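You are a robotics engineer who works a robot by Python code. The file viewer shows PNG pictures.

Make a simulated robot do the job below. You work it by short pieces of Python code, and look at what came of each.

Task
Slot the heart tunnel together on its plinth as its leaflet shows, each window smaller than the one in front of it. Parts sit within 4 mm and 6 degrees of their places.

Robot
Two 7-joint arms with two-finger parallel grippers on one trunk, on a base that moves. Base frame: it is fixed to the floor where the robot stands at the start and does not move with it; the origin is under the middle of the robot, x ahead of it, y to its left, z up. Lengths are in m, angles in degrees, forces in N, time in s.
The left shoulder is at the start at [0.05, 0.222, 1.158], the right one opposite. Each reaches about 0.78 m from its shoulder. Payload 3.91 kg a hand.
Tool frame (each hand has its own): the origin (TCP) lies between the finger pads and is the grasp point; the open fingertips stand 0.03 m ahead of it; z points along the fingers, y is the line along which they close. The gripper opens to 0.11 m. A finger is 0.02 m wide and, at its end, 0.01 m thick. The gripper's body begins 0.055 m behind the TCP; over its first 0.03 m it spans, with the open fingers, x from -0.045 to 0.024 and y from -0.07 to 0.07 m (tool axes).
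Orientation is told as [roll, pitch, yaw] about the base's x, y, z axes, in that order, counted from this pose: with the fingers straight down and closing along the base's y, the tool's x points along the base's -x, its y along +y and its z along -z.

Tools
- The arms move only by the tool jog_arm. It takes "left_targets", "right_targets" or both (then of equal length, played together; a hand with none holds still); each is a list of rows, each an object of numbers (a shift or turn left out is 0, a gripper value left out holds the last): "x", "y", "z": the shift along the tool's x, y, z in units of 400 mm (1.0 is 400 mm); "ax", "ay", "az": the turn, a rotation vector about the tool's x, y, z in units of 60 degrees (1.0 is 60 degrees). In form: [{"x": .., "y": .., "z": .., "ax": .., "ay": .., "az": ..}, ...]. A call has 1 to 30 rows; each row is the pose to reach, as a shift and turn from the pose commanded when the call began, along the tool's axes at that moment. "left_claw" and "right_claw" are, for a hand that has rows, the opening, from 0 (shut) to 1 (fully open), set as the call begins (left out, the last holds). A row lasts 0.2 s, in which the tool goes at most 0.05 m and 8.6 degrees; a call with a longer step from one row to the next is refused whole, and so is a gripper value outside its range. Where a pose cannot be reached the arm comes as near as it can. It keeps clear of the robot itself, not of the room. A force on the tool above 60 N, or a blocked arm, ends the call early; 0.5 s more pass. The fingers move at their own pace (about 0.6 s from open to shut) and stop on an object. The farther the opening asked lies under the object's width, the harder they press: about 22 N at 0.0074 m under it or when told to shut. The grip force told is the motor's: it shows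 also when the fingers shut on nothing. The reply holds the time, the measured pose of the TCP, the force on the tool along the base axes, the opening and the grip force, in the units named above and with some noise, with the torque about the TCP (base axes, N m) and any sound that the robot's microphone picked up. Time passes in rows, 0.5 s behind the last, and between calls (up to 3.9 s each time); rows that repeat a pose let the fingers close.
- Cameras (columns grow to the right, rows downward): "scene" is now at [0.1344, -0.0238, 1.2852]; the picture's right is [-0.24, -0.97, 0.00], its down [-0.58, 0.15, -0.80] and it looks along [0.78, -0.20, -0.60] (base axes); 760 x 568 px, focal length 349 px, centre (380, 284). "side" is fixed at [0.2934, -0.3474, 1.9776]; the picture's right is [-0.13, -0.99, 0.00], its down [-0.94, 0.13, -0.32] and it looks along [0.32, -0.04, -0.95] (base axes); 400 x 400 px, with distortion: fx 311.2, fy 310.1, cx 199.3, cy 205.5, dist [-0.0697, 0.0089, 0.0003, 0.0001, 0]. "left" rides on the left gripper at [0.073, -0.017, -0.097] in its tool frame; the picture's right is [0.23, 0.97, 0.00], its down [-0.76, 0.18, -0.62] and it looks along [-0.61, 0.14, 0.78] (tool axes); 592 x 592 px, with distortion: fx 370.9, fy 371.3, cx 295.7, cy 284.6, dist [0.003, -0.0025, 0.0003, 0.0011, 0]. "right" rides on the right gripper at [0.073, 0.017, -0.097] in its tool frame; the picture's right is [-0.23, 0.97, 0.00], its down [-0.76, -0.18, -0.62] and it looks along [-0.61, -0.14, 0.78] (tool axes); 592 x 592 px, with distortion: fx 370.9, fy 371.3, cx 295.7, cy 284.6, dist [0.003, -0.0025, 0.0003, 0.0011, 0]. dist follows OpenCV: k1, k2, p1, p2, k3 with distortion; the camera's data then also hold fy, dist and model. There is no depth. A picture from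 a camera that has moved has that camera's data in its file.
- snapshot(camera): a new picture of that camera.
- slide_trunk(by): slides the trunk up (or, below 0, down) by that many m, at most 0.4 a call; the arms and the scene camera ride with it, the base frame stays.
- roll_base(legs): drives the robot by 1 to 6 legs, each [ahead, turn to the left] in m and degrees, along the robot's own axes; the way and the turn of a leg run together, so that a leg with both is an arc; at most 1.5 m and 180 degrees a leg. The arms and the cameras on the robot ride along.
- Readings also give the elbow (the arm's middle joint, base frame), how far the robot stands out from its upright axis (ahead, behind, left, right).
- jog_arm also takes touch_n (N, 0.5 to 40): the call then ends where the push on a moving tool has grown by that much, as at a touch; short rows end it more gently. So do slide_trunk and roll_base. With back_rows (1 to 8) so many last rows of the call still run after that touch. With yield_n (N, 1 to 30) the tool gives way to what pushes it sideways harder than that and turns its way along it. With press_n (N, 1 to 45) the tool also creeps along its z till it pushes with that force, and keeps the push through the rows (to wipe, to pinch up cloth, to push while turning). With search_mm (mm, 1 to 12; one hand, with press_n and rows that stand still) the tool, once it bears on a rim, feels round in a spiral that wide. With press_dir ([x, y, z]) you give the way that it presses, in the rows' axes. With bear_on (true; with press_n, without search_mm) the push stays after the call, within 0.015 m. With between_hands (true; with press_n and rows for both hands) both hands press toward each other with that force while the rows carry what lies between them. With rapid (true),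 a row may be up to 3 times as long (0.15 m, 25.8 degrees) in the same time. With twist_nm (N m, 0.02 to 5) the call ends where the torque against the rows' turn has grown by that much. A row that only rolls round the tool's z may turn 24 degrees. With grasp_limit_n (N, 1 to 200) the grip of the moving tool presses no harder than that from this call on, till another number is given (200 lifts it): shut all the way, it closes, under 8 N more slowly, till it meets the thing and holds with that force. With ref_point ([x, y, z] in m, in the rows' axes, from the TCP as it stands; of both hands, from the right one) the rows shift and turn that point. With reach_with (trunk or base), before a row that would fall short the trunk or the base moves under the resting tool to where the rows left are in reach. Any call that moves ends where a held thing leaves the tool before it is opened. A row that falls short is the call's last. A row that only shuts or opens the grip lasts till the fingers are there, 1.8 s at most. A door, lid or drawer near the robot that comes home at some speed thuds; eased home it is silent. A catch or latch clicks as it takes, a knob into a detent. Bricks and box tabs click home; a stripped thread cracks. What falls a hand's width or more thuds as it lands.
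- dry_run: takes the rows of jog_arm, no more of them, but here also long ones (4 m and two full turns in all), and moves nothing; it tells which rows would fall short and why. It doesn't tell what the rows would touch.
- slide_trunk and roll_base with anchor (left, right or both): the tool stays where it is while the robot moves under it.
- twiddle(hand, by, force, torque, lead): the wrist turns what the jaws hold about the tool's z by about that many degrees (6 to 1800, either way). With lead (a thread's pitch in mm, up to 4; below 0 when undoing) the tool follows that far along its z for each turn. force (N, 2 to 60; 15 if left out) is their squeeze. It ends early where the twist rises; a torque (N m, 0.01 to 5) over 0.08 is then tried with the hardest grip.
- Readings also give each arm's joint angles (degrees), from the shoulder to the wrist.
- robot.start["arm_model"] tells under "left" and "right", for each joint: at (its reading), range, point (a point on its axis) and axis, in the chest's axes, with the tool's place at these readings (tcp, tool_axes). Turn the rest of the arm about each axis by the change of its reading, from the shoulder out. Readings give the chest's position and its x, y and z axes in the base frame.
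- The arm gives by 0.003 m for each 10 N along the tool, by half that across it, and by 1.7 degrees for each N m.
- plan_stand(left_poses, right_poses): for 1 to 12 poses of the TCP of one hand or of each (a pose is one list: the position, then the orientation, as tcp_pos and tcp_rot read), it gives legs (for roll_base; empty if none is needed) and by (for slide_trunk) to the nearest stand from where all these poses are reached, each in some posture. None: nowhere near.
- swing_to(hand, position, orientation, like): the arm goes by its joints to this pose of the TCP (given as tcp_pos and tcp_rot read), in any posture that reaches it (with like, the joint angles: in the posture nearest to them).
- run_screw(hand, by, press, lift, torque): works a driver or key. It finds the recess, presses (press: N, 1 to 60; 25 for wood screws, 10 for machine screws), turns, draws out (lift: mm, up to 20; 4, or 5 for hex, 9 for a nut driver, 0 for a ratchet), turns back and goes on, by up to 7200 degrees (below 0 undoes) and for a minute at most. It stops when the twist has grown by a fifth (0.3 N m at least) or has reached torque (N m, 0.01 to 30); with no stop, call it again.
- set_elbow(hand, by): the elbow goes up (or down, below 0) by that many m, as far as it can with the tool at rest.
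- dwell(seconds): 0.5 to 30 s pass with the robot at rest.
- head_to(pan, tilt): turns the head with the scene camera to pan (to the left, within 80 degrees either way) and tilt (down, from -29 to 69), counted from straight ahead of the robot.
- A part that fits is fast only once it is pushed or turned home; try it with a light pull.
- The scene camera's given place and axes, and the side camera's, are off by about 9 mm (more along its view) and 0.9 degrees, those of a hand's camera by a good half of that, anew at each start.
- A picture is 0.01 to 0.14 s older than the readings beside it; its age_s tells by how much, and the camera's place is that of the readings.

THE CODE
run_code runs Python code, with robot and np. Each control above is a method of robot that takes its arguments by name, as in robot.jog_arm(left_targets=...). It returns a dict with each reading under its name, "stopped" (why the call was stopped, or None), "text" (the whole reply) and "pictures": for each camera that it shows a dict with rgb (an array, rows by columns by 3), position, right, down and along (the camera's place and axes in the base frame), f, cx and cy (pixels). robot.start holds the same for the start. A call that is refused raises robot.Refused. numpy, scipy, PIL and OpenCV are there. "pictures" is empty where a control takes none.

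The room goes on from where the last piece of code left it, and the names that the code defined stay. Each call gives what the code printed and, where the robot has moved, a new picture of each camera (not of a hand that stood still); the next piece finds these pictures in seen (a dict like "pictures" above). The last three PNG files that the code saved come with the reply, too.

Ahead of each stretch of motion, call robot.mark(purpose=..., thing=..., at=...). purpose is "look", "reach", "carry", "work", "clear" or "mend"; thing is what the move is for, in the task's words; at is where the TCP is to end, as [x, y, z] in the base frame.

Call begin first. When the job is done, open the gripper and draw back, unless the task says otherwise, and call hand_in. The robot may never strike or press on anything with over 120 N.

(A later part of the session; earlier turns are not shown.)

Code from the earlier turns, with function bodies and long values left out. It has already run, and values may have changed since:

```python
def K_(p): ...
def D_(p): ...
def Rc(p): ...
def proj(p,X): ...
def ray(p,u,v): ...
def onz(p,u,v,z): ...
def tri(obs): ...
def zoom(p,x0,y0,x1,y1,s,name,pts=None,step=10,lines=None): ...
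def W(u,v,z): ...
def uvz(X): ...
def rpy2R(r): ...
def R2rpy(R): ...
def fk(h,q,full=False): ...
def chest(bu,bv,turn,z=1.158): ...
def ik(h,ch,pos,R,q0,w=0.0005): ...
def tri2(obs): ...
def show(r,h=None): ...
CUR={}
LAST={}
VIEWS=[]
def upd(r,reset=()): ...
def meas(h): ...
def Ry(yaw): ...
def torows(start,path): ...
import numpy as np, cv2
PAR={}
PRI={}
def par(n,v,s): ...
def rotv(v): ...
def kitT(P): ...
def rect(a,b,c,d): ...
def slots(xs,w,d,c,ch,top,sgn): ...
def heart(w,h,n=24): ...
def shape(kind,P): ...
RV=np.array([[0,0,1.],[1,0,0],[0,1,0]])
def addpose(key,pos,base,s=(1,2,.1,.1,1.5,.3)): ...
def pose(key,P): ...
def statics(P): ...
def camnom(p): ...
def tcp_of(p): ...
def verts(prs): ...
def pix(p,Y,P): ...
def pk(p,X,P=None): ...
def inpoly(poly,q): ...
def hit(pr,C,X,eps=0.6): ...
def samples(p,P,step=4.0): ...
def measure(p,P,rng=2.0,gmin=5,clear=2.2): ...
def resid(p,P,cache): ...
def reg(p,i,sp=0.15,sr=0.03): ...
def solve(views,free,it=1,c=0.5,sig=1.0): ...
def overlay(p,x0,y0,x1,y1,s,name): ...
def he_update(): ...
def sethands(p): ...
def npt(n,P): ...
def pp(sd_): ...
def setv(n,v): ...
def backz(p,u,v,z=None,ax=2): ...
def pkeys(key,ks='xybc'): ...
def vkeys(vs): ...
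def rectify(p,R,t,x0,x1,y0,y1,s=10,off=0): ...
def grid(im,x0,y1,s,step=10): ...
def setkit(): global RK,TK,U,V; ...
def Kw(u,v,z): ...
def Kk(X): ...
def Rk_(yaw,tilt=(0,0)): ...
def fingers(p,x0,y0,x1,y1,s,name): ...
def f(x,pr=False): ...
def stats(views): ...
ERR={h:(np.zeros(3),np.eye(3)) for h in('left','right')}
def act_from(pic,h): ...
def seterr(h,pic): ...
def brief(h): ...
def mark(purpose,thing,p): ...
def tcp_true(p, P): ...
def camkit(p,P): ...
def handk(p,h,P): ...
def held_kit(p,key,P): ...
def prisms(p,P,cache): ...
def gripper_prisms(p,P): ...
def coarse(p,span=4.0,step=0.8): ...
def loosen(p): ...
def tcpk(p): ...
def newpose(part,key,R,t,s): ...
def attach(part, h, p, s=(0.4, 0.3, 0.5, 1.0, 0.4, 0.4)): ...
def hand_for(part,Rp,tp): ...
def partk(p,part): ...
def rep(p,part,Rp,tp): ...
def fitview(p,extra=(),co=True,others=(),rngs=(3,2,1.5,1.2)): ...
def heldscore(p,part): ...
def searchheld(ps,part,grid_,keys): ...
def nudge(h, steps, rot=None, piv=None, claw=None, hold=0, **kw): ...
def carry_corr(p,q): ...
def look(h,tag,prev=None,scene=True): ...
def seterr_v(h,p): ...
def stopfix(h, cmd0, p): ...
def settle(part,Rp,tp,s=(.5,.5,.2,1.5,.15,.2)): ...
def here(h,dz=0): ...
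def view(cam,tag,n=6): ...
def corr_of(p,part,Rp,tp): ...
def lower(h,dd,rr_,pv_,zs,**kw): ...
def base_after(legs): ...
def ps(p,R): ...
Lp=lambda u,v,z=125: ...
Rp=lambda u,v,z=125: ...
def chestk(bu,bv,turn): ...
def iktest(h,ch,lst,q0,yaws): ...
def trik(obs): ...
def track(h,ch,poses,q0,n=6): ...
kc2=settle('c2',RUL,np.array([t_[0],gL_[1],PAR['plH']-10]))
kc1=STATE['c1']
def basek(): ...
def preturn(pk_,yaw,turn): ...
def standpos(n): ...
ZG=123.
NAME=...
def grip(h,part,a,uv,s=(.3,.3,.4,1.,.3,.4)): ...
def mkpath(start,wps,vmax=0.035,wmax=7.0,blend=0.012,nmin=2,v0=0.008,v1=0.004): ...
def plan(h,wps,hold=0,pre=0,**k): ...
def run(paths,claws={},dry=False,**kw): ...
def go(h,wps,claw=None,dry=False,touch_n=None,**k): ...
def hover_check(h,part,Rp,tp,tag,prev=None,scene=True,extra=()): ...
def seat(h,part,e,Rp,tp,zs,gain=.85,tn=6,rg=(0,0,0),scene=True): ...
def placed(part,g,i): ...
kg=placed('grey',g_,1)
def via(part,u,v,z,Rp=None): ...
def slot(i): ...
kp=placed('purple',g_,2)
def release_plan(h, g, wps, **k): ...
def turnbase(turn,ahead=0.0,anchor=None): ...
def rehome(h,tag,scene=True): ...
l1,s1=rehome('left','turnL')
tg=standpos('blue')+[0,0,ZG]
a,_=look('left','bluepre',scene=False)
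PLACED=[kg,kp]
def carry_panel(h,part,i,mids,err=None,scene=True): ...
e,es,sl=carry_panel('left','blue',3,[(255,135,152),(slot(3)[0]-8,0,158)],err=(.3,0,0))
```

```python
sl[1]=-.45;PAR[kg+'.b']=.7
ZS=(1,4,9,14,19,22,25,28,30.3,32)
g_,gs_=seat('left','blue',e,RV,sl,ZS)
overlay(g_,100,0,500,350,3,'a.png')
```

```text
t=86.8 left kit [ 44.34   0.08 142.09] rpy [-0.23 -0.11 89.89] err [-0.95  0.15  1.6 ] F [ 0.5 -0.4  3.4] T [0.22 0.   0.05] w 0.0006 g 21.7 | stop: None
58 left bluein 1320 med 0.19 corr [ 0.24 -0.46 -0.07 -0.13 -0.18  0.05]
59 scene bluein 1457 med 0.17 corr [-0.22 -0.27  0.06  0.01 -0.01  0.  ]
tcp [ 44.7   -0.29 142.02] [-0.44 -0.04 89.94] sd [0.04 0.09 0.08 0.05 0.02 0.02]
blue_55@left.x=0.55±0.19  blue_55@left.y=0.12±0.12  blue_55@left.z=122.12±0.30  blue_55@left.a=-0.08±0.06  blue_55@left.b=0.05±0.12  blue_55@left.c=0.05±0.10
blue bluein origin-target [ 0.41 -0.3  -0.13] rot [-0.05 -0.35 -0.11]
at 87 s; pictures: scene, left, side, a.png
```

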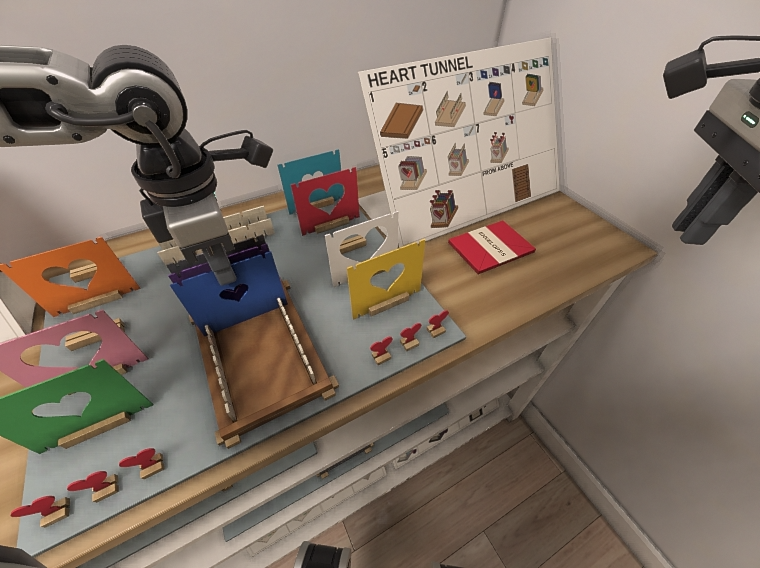

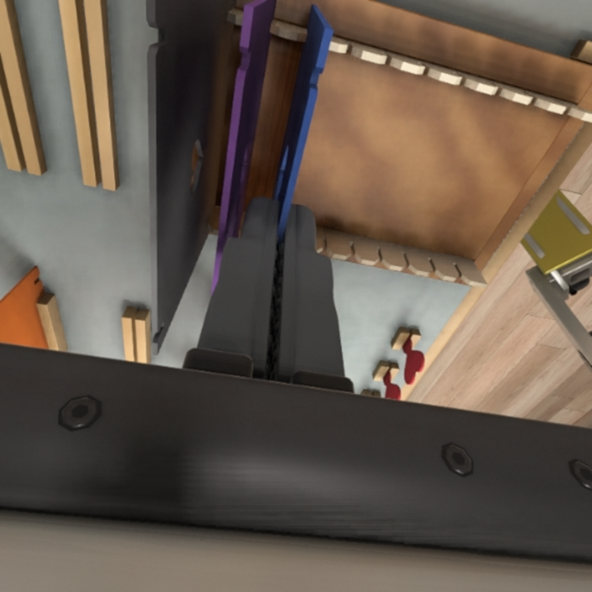

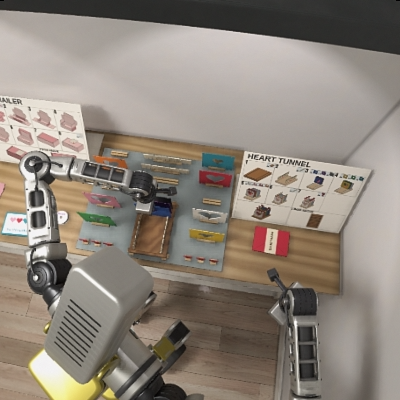

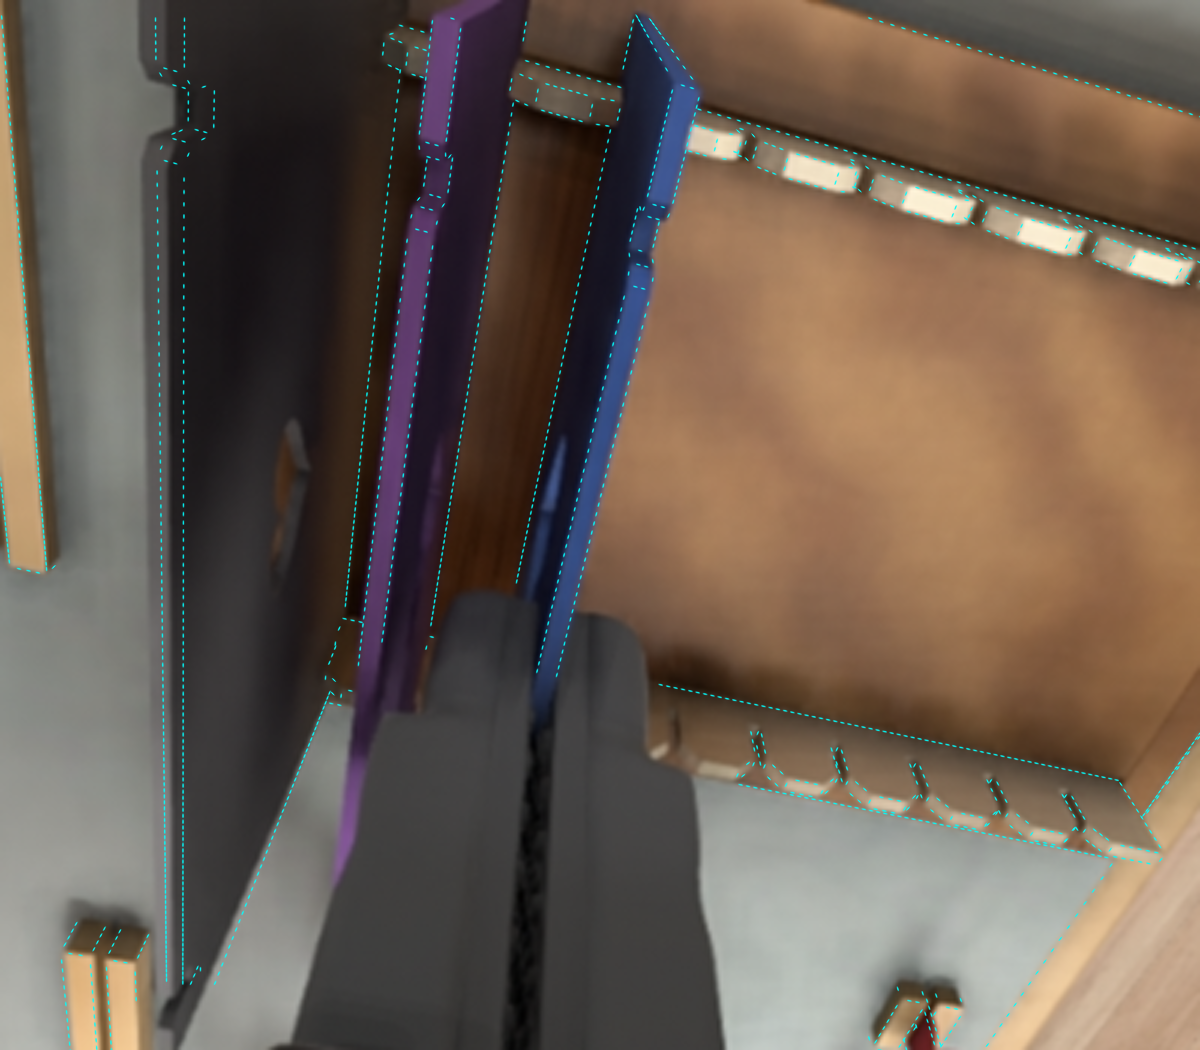

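```python
PAR[kg+'.b']=1.3;PRI[kg+'.b']=1
kb=placed('blue',g_,3);PLACED.append(kb);PAR[kb+'.y']=PRI[kb+'.y']=-.6
mark('clear','blue panel',Kw(30,30,235))
run({'left':release_plan('left',g_,[55,(Kw(30,30,235),Rk_(90))])},{'left':0.008})
mark('reach','teal panel',Kw(*(standpos('teal')+[0,0,ZG])))
r=turnbase(76)
r=robot.head_to(pan=-38,tilt=48);upd(r)
r1,s1=rehome('right','turnR')
tg=standpos('teal')+[0,0,ZG]
go('right',[(Kw(*(tg+[0,0,60])),Rk_(-90)),(Kw(*tg),Rk_(-90))],dry=True)
overlay(r1,0,0,592,400,2.5,'a.png')
```

```text
t=89.2 left kit [ 30.55  31.29 235.28] rpy [ 0.32  0.26 89.91] err [-0.31  1.04  0.58] F [0.1 0.7 0.9] T [ 0.01  0.02 -0.05] w 0.0079 g 0.1 | stop: None
t=93.1 left kit [-310.98  469.6   234.38] rpy [  0.4    0.2  165.84] err [0. 0. 1.] F [-0.  -0.6  0.9] T [ 0.04 -0.03 -0.01] w 0.0079 g 0.0 | stop: None
t=93.1 right kit [ 91.74 106.61 231.78] rpy [ -0.3    0.   -50.36] err [0. 0. 1.] F [-0.8 -0.1 -0.2] T [-0.    0.01 -0.04] w 0.0101 g 0.2 | stop: None
base (array([-421.9452,   28.5473]), np.float64(40.24034859495801)) [121.7, 64.1, -107.3, 118.4, -72.4, 93.6, -1.5] [106.8, 56.1, -94.0, 100.2, -78.7, 98.4, -44.9]
60 right turnR 1704 med 0.21 corr [-0.47 -0.83  1.64 -0.02 -0.08  0.02]
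61 scene turnR 1458 med 0.19 corr [-0.14 -0.1   0.09 -0.   -0.01  0.  ]
tcp [ 91.18 107.65 232.97] [ -0.2   -0.04 -50.27] sd [0.1  0.14 0.1  0.04 0.02 0.02]
15 every row is in reach
at 95 s; pictures: scene, right, left, side, a.png
```

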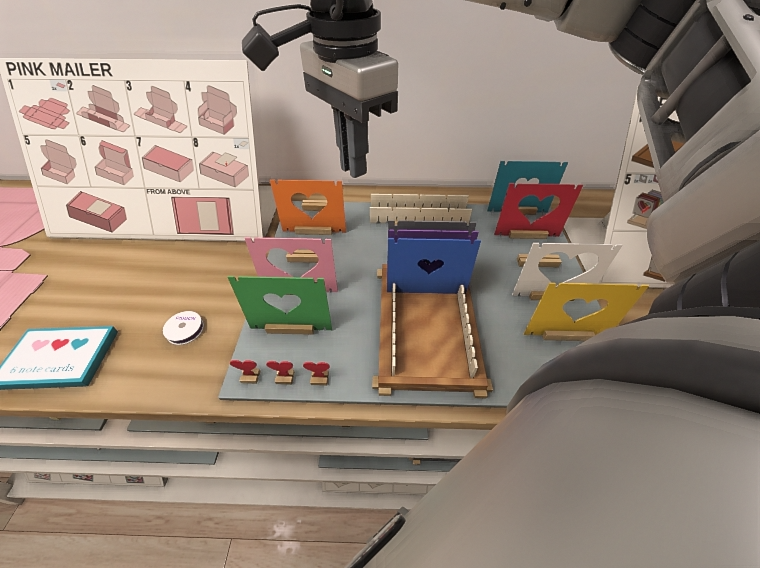

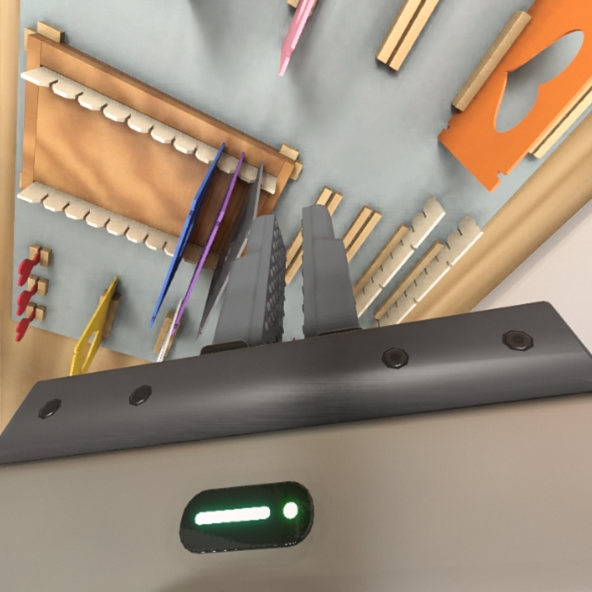

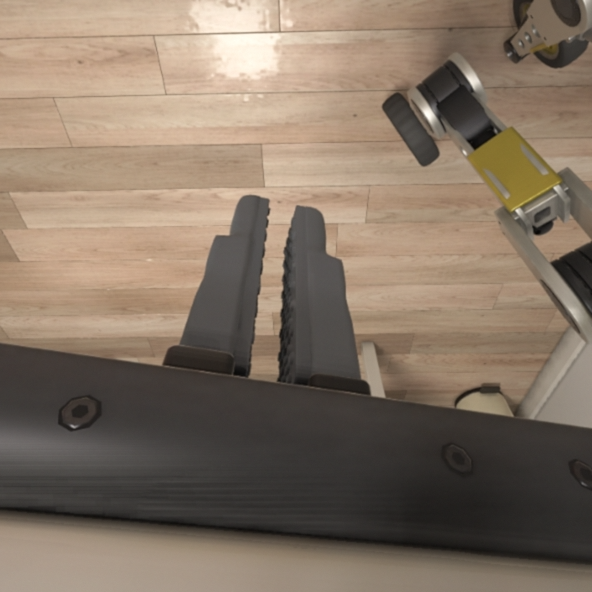

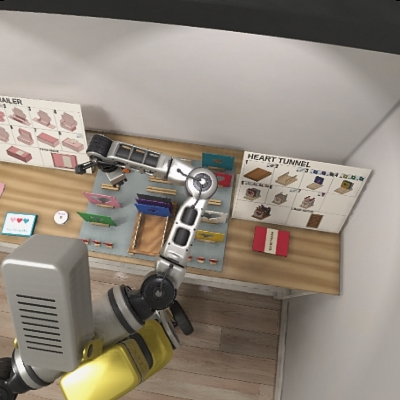

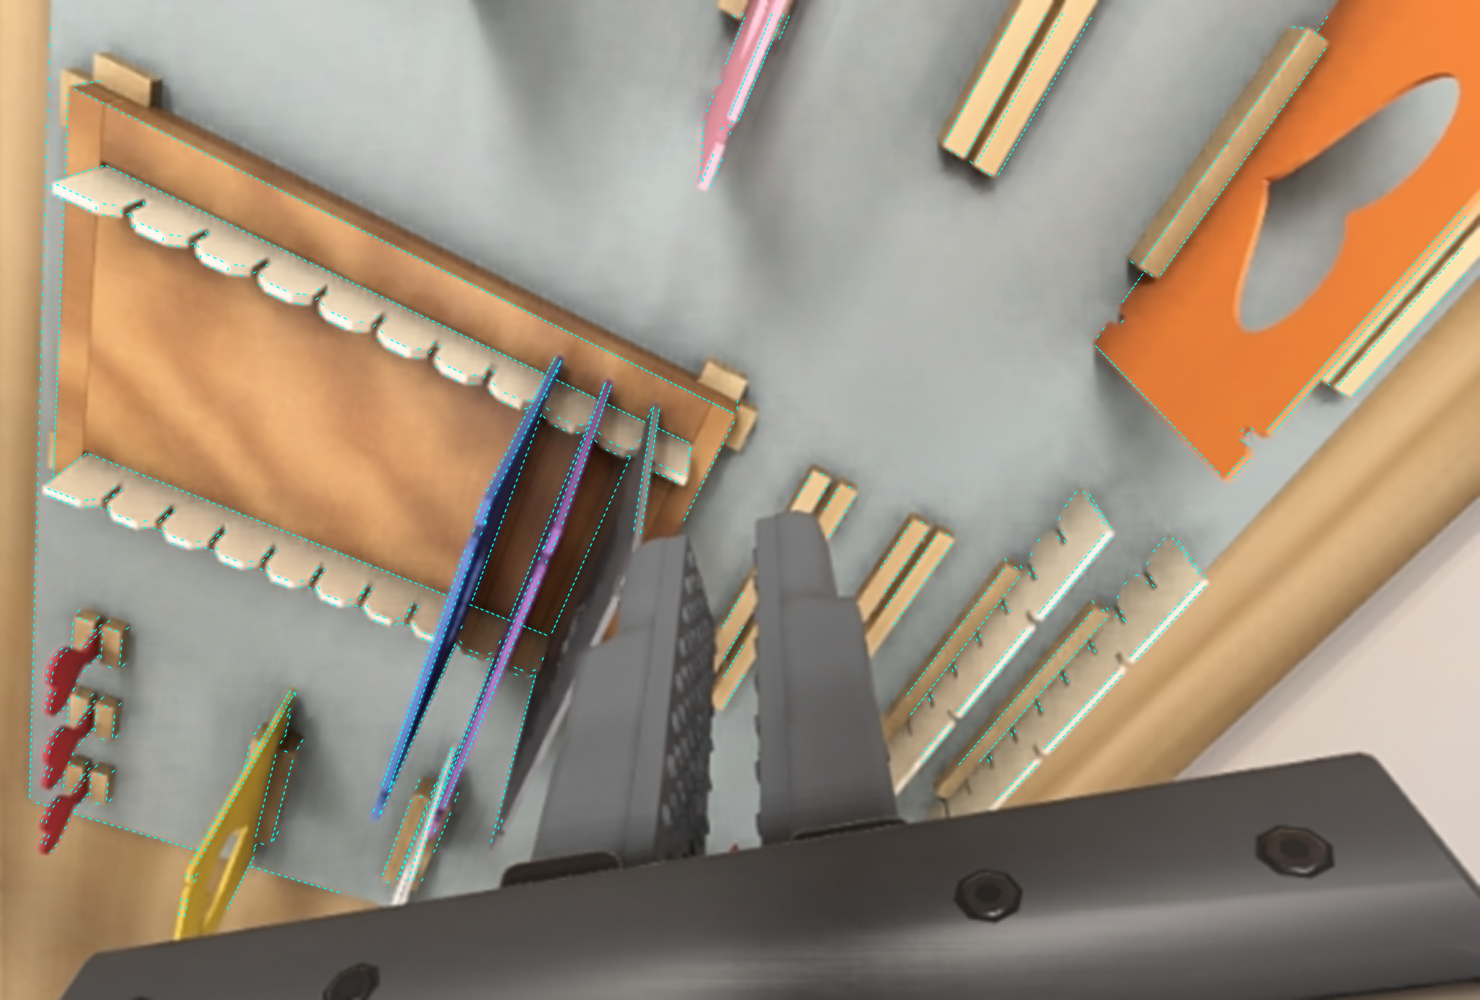

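```python
def armmask(p):
    m=np.zeros(p['rgb'].shape[:2],np.uint8);rd=p['read'];Rb=np.array(rd['chest axes']).T;c=np.array(rd['chest position']);R,C=camkit(p,PAR)
    for h in('left','right'):
        a_,b_,q=fk(h,rd[h+'_joint angles'],True);Q=[Kk(Rb@x+c) for x in(q[0],q[1],q[3],q[5])]
        for A_,B_,r_ in[(Q[0],Q[1],75),(Q[1],Q[2],70),(Q[2],Q[3],55)]:
            for t in np.linspace(0,1,12):
                X=A_+(B_-A_)*t;Y=(X-C)@R
                ph=np.linspace(0,2*np.pi,24);d=Y/np.linalg.norm(Y);e1=np.cross(d,[0,1,0.1]);e1/=np.linalg.norm(e1);e2=np.cross(d,e1)
                Z_=Y+r_*(np.cos(ph)[:,None]*e1+np.sin(ph)[:,None]*e2);Z_=Z_[Z_[:,2]>10]
                if len(Z_)>3: cv2.fillConvexPoly(m,cv2.convexHull(np.int32(np.clip(pix(p,Z_,PAR),-4000,4000))),1)
    return m>0
def look(h,tag,prev=None,scene=True):
    p=view(h,tag);q=None
    if prev is not None: carry_corr(p,prev)
    if scene: q=view('scene',tag);q['link']={h:p};q['mask']=armmask(q)
    return p,q
def reach_panel(h,part,yaw,pre_wp=(),path0=None,claw=0.02,up=58):
    tg=standpos(part)+[0,0,ZG];mark('reach',NAME[part],Kw(*tg))
    path=plan(h,list(pre_wp)+[(Kw(*(tg+[0,0,up])),Rk_(yaw)),(Kw(*tg),Rk_(yaw))],v1=.002,blend=.01)
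    t=robot.dry_run(**{h+'_targets':torows(CUR[h],path)})['text'];assert t.startswith('every row'),t
    run({h:path},{h:claw})
    a,_=look(h,part+'pre',scene=False);fitview(a,pkeys(part));seterr_v(h,a);print('elbow',Kk(LAST[h+'_elbow']).round(0),LAST[h+'_joint angles'])
    assert abs(tcpk(a)[1][0]-tg[0])<3.5 and not LAST['stopped']
    return a
a=reach_panel('right','teal',-90,up=65)
overlay(a,0,0,592,400,2.5,'a.png')
a2,key=grip('right','teal',a,standpos('teal'))
```

```text
t=98.2 right kit [ 289.66 -206.18  122.61] rpy [  0.1   -0.3  -89.77] err [ 0.06 -1.07 -0.39] F [-0.1  0.2  0.6] T [-0.01  0.02 -0.01] w 0.0202 g 0.1 | stop: None
62 right tealpre 601 med 0.12 corr [ 0.91  0.03  0.45  0.29  0.19 -0.05]
tcp [ 290.53 -205.88  123.06] [ -0.17  -0.08 -89.81] sd [0.13 0.12 0.16 0.06 0.04 0.04]
teal.x=289.04±0.21  teal.y=-205.12±0.17  teal.b=2.20±0.11  teal.c=-0.01±0.09
ERR [ 0.93 -0.78  0.06] [-0.08  0.17  0.19]
elbow [   9. -273.  329.] [93.4, 77.7, -98.1, 54.9, -86.8, 86.5, -73.0]
centre by [-0.93  0.76  0.  ]
t=98.9 right kit [ 287.05 -204.57  122.71] rpy [  0.02  -0.13 -90.02] err [-1.62 -0.23 -0.29] F [-0.4 -0.3  0.4] T [-0.01 -0.01  0.  ] w 0.0013 g 22.0 | stop: None
63 right tealgrip 474 med 0.17 corr [ 2.8  -0.22  1.09  0.09  0.15 -0.04]
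tcp [ 289.8  -203.98  123.8 ] [ -0.15  -0.08 -90.06] sd [0.13 0.13 0.15 0.06 0.04 0.04]
63 right tealgrip 565 med 0.15 corr [ 2.79 -0.23  1.07  0.09  0.15 -0.04]
tcp [ 289.78 -203.98  123.78] [ -0.16  -0.08 -90.06] sd [0.13 0.13 0.15 0.06 0.04 0.04]
teal_63@right.x=-0.73±0.21  teal_63@right.y=-0.24±0.20  teal_63@right.z=123.80±0.39  teal_63@right.a=0.06±0.10  teal_63@right.b=-0.10±0.12  teal_63@right.c=-0.05±0.15
ERR [1.12 0.36 0.78] [-0.08  0.16 -0.06]
at 99 s; pictures: scene, right, side, a.png
```

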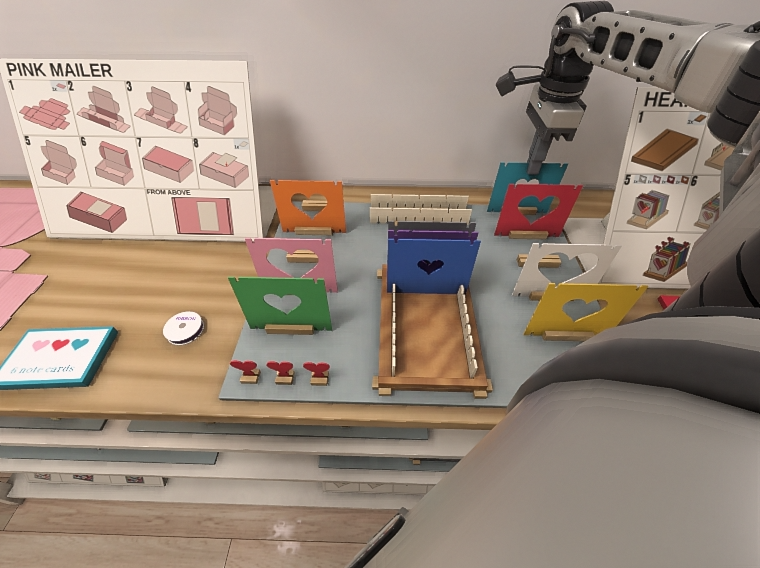

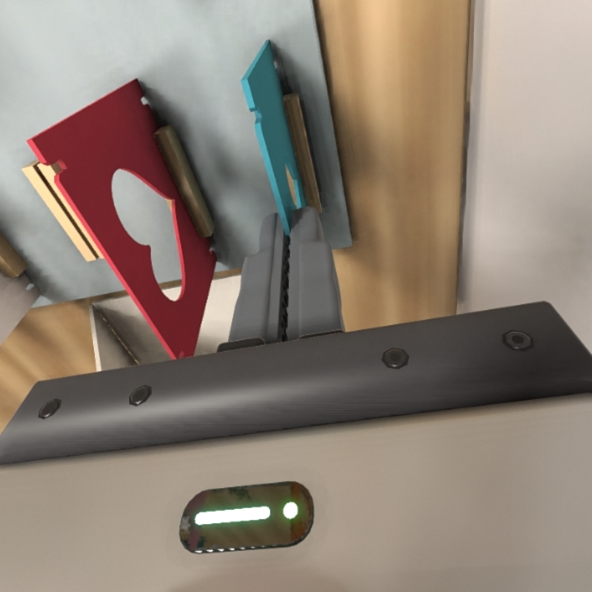

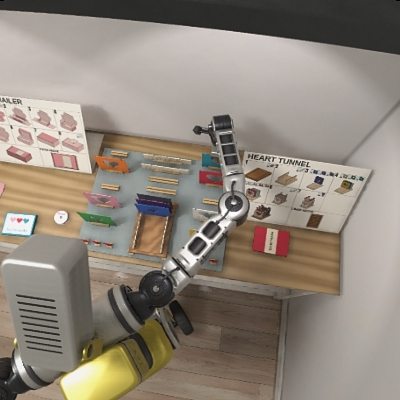

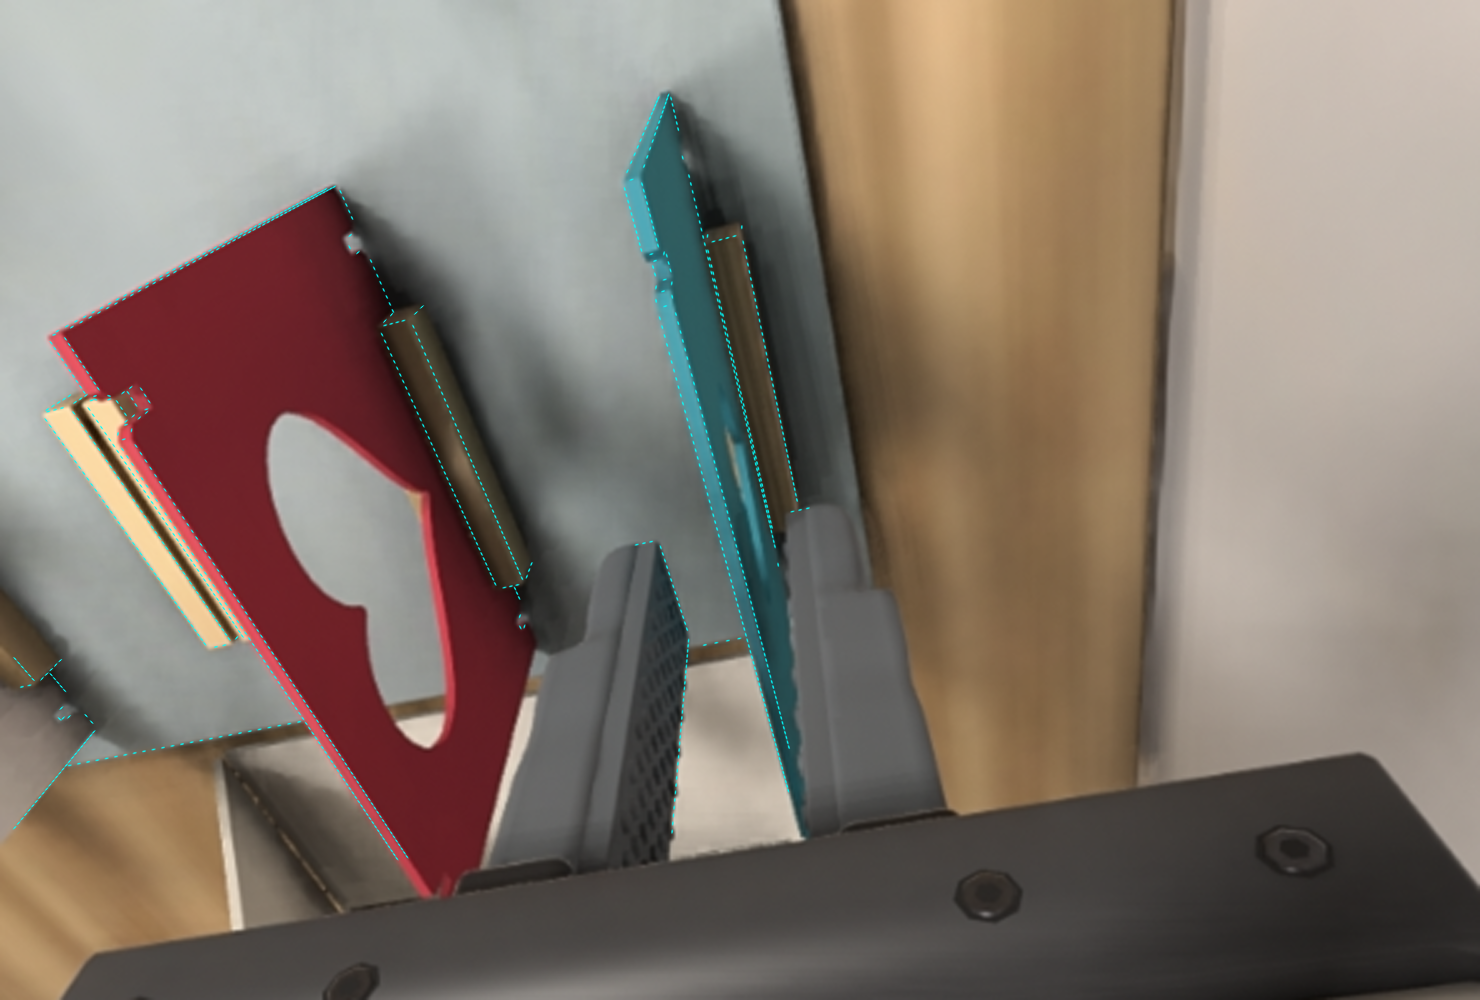

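```python
PAR[kg+'.b']=2.0
e,es,sl=carry_panel('right','teal',4,[(255,-135,152),(slot(4)[0]-8,0,158)],err=(0,0,0))
overlay(e,100,0,500,350,4,'a.png');overlay(es,360,190,510,400,6,'b.png')
```

```text
22 every row is in reach
t=103.6 right kit [ 25.35  -0.13 173.8 ] rpy [ -0.07  -0.25 -90.04] err [-1.85 -0.57 -0.01] F [0.3 0.4 0.3] T [0.03 0.04 0.02] w 0.0013 g 22.2 | stop: None
64 right tealhov 1607 med 0.19 corr [ 2.89 -0.13  0.03  0.11  0.09  0.01]
65 scene tealhov 1199 med 0.18 corr [-0.05  0.08  0.07 -0.01  0.   -0.01]
tcp [ 28.15   0.58 173.83] [ -0.19  -0.17 -90.03] sd [0.07 0.13 0.09 0.05 0.02 0.02]
teal_63@right.x=-0.68±0.19  teal_63@right.y=-0.32±0.10  teal_63@right.z=123.85±0.30  teal_63@right.a=0.09±0.06  teal_63@right.b=-0.12±0.12  teal_63@right.c=-0.03±0.13  purple_52.x=63.53±0.13  purple_52.y=0.04±0.21  purple_52.z=20.03±0.15  purple_52.a=-0.00±0.10  purple_52.b=0.27±0.07  purple_52.c=-0.04±0.06  blue_60.x=45.38±0.15  blue_60.y=-0.19±0.29  blue_60.z=20.05±0.15  blue_60.a=-0.02±0.11  blue_60.b=0.37±0.09  blue_60.c=-0.05±0.08  c1_21.x=0.56±0.23  c1_21.y=-50.95±0.40  c1_21.z=10.11±0.19  c1_21.a=0.32±0.71  c1_21.b=0.02±0.14  c1_21.c=0.01±0.13  c2_32.x=0.83±0.15  c2_32.y=50.94±0.34  c2_32.z=10.09±0.19  c2_32.a=-0.10±0.58  c2_32.b=0.04±0.14  c2_32.c=-0.08±0.08
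teal tealhov origin-target [ 0.34 -0.22 29.95] rot [-0.21  0.28  0.  ]
ERR [0.95 0.14 0.02] [-0.27  0.4  -0.03]
slot [27.7169 -0.0527 20.027 ]
teal tealhov origin-target [-0.29 -0.41 29.95] rot [-0.21  0.28  0.  ]
at 104 s; pictures: scene, right, side, a.png, b.png
```

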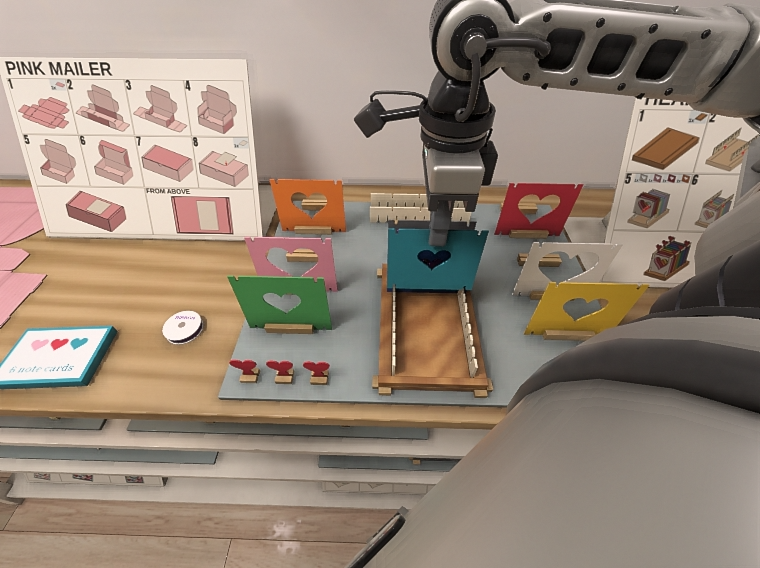

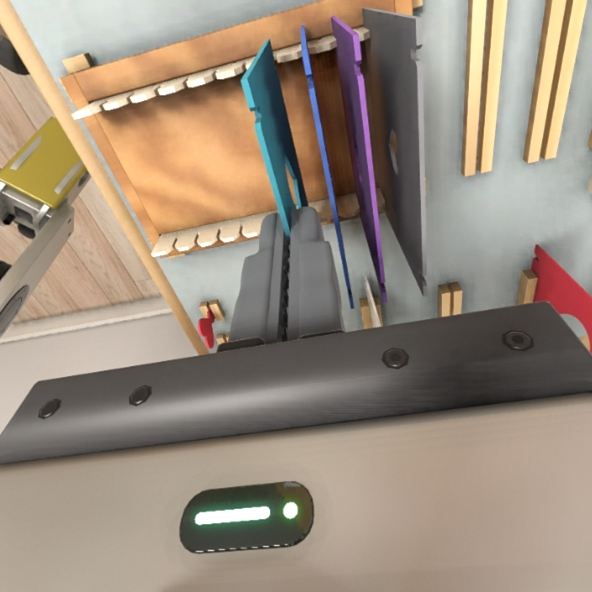

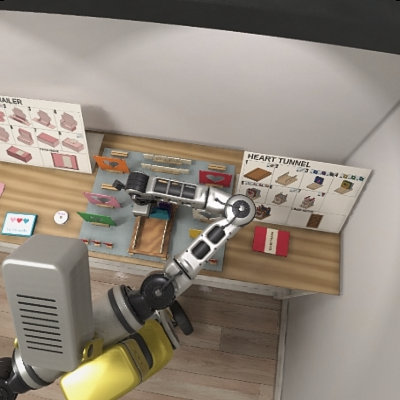

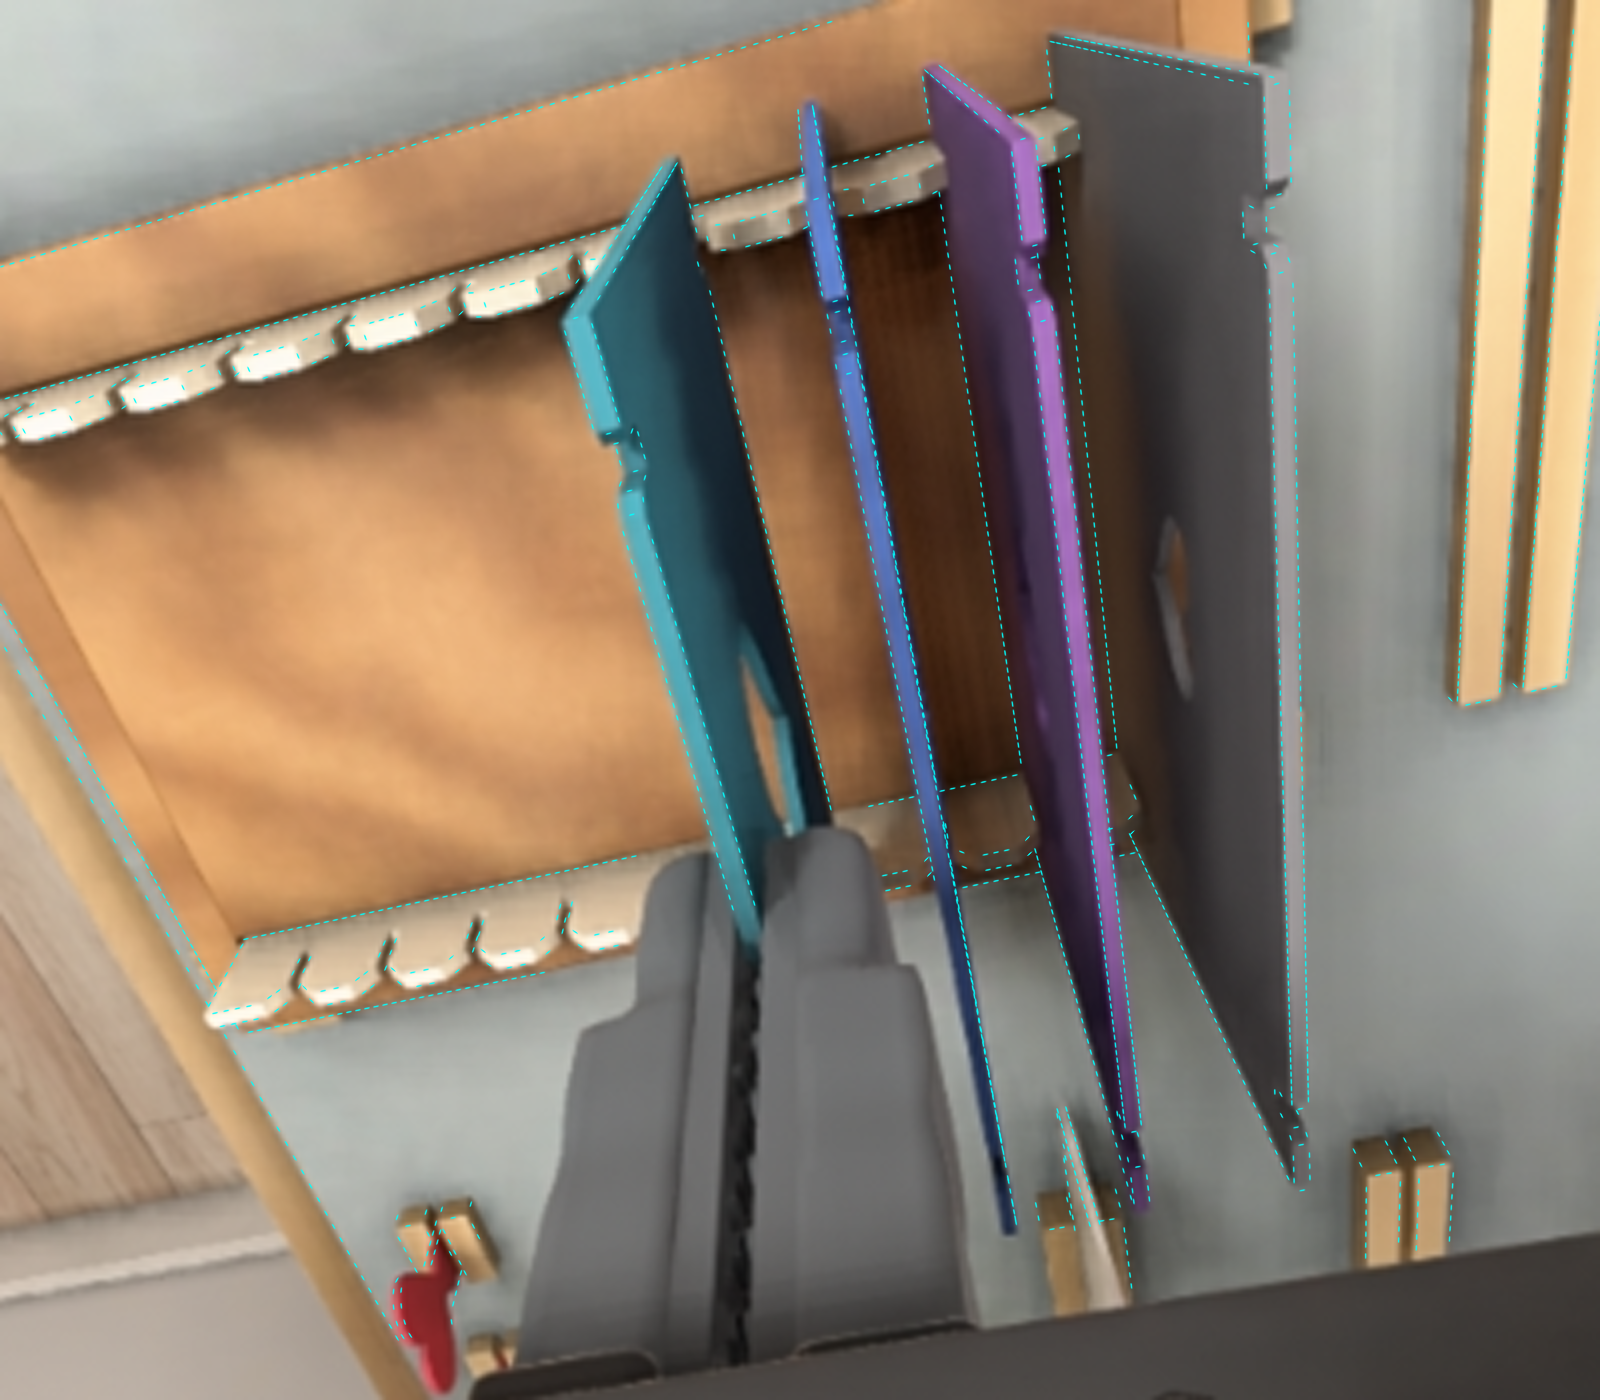

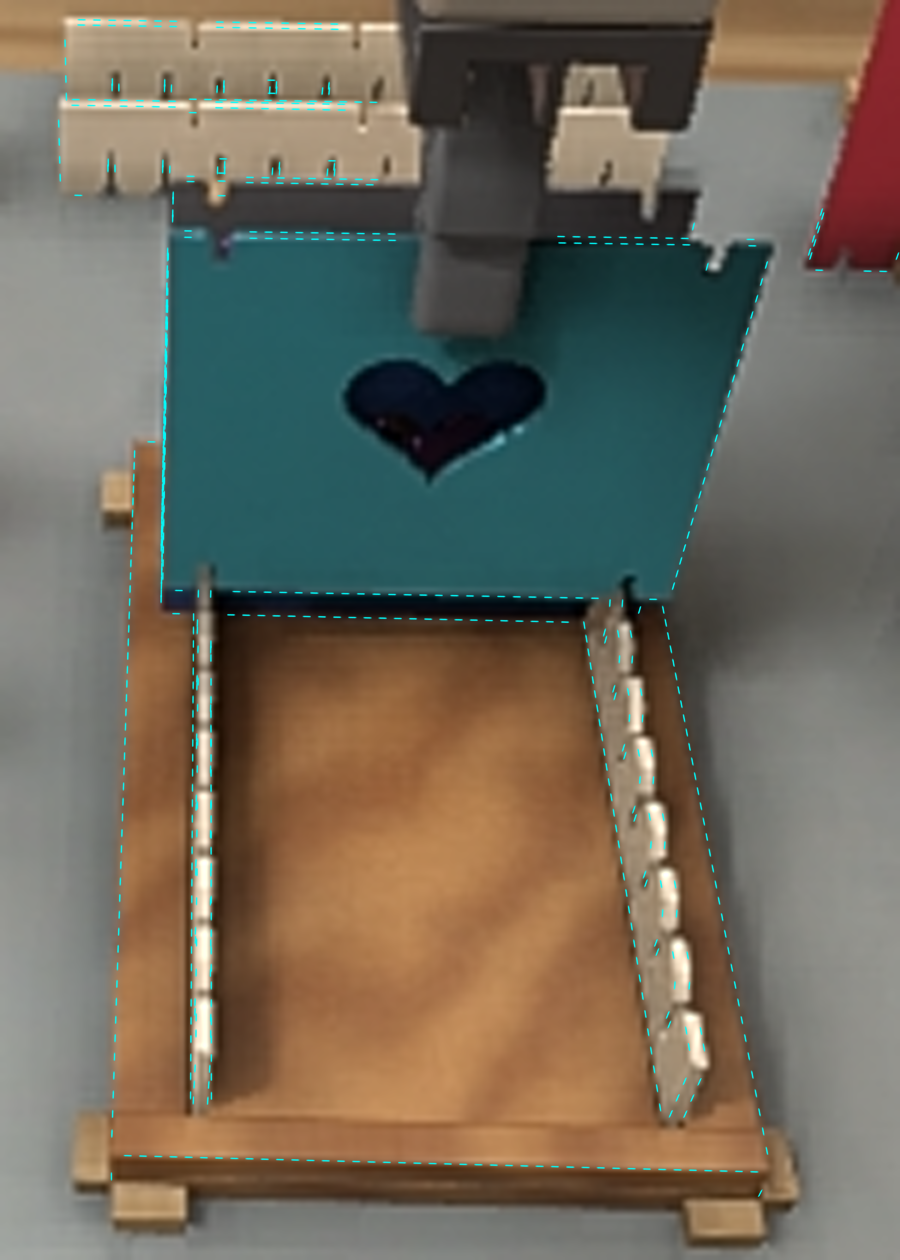

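```python
fitview(e,pkeys(kg,'xyzabc'),others=[es],co=False)
g_,gs_=seat('right','teal',e,RV,sl,ZS)
overlay(g_,100,0,500,350,3,'a.png')
```

```text
64 right tealhov 1623 med 0.18 corr [ 2.86 -0.12 -0.02  0.11  0.08  0.02]
65 scene tealhov 1213 med 0.17 corr [-0.05  0.09  0.05 -0.01 -0.   -0.01]
tcp [ 28.12   0.58 173.78] [ -0.18  -0.17 -90.02] sd [0.05 0.11 0.08 0.05 0.02 0.02]
grey_45.x=81.32±0.17  grey_45.y=-0.16±0.20  grey_45.z=20.03±0.15  grey_45.a=0.01±0.11  grey_45.b=1.87±0.09  grey_45.c=-0.01±0.06
t=106.4 right kit [ 26.73   2.29 142.17] rpy [ -0.02  -0.16 -90.03] err [0.95 0.14 0.02] F [0.3 1.1 1. ] T [0.03 0.02 0.01] w 0.0013 g 22.1 | stop: stopped in row 10 (right hand): the force on the tool changed by as much as was asked; the commanded pose now lies on the row's line, as far along as the tool got
    ["stopped in row 10 (right hand): the force on the tool changed by as much as was asked; the commanded pose now lies on the row's line, as far along as the tool got"]
66 right tealin 1555 med 0.26 corr [ 1.51 -1.96  1.42  0.21  0.13  0.03]
67 scene tealin 1125 med 0.19 corr [-0.15 -0.11  0.23 -0.01 -0.    0.01]
tcp [ 28.74   0.84 143.59] [ -0.21   0.   -90.01] sd [0.03 0.06 0.07 0.04 0.02 0.02]
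teal_63@right.x=-0.64±0.20  teal_63@right.y=-0.30±0.15  teal_63@right.z=123.67±0.31  teal_63@right.a=0.13±0.08  teal_63@right.b=-0.11±0.12  teal_63@right.c=-0.09±0.14
teal tealin origin-target [ 0.26  0.26 -0.11] rot [-0.03  0.34  0.08]
at 106 s; pictures: scene, right, side, a.png
```

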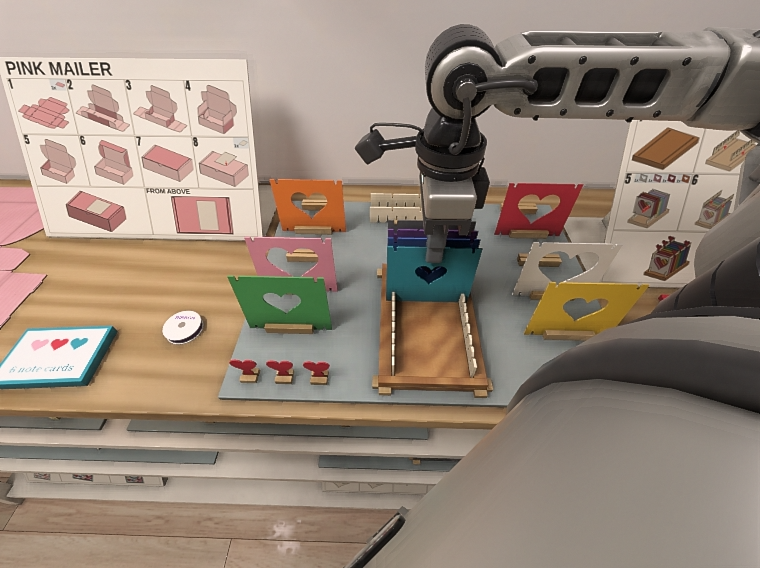

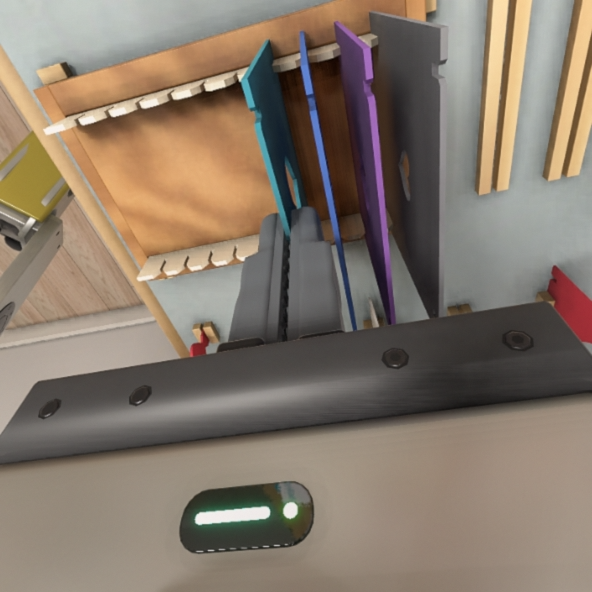

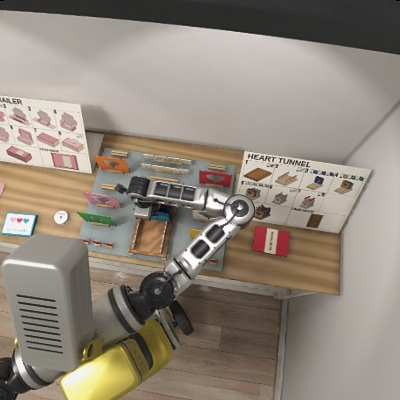

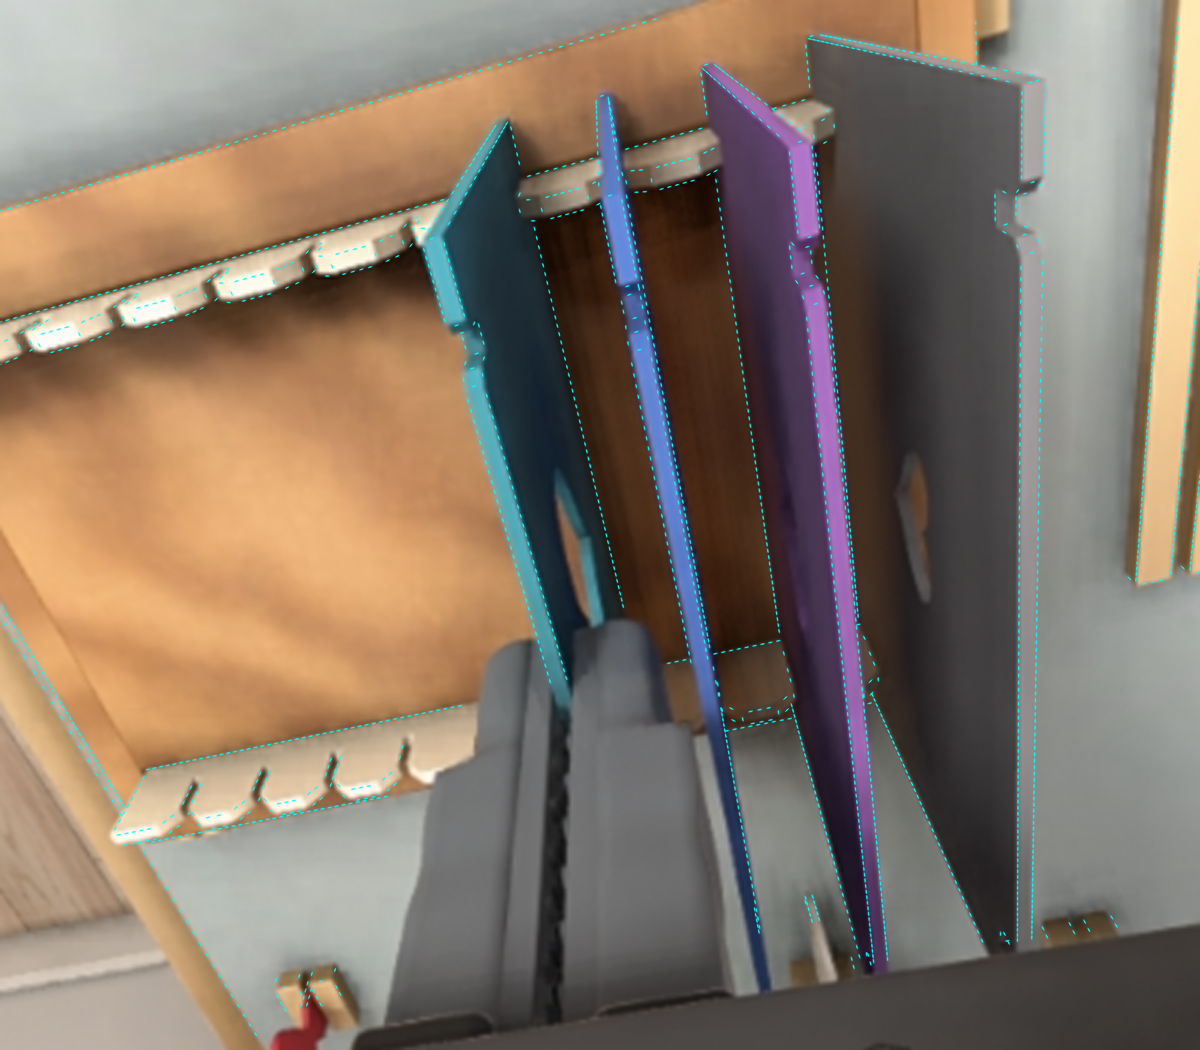

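```python
def done_panel(h,part,g,i,wps):
    k=placed(part,g,i);PLACED.append(k);path=release_plan(h,g,wps);mark('clear',NAME[part],path[-1][0]);run({h:path},{h:0.008});return k
kt=done_panel('right','teal',g_,4,[32])
a=reach_panel('right','green',-90,pre_wp=[(Kw(22,40,190),Rk_(-90))],up=55)
overlay(a,0,0,592,400,2.5,'a.png')
a2,key=grip('right','green',a,standpos('green'))
```

```text
t=108.5 right kit [ 27.74   2.28 175.54] rpy [  0.02  -0.15 -90.05] err [0.29 1.48 0.25] F [ 0.3  0.2 -0.3] T [0.02 0.02 0.  ] w 0.0079 g 0.0 | stop: None
t=111.3 right kit [-15.07 204.03 121.48] rpy [  0.48   0.35 -90.11] err [ 0.63 -0.61 -1.22] F [ 0.9 -0.2 -0.1] T [ 0.02 -0.    0.02] w 0.0199 g 0.1 | stop: None
68 right greenpre 886 med 0.17 corr [ 0.54 -0.08  0.41 -0.02  0.03  0.04]
tcp [-14.53 204.11 121.89] [  0.45   0.32 -90.07] sd [0.06 0.1  0.07 0.05 0.03 0.03]
green.x=-14.79±0.20  green.y=204.69±0.15  green.b=1.87±0.11  green.c=-0.04±0.08
ERR [ 1.16 -0.53 -0.81] [ 0.05 -0.05 -0.1 ]
elbow [ 58. -77. 345.] [96.5, 37.7, -99.8, 106.9, -87.3, 82.8, 18.8]
centre by [-0.21  0.58  0.  ]
t=112.2 right kit [-15.53 204.32 121.69] rpy [  0.44   0.35 -90.11] err [ 0.38 -0.89 -1.01] F [-0.1 -0.3  0.6] T [0.02 0.01 0.05] w 0.001 g 22.0 | stop: None
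69 right greengrip 769 med 0.21 corr [ 0.54 -0.    0.36 -0.06  0.04  0.03]
tcp [-15.01 204.48 122.04] [  0.42   0.28 -90.08] sd [0.06 0.1  0.07 0.05 0.03 0.03]
69 right greengrip 855 med 0.19 corr [ 0.55 -0.    0.36 -0.06  0.04  0.03]
tcp [-15.   204.48 122.04] [  0.42   0.28 -90.08] sd [0.06 0.1  0.07 0.05 0.03 0.03]
green_69@right.x=-0.36±0.20  green_69@right.y=-0.13±0.20  green_69@right.z=122.03±0.39  green_69@right.a=-0.02±0.10  green_69@right.b=0.01±0.12  green_69@right.c=-0.00±0.15
ERR [ 0.9  -0.74 -0.66] [ 0.02 -0.02 -0.12]
at 112 s; pictures: scene, right, side, a.png
```

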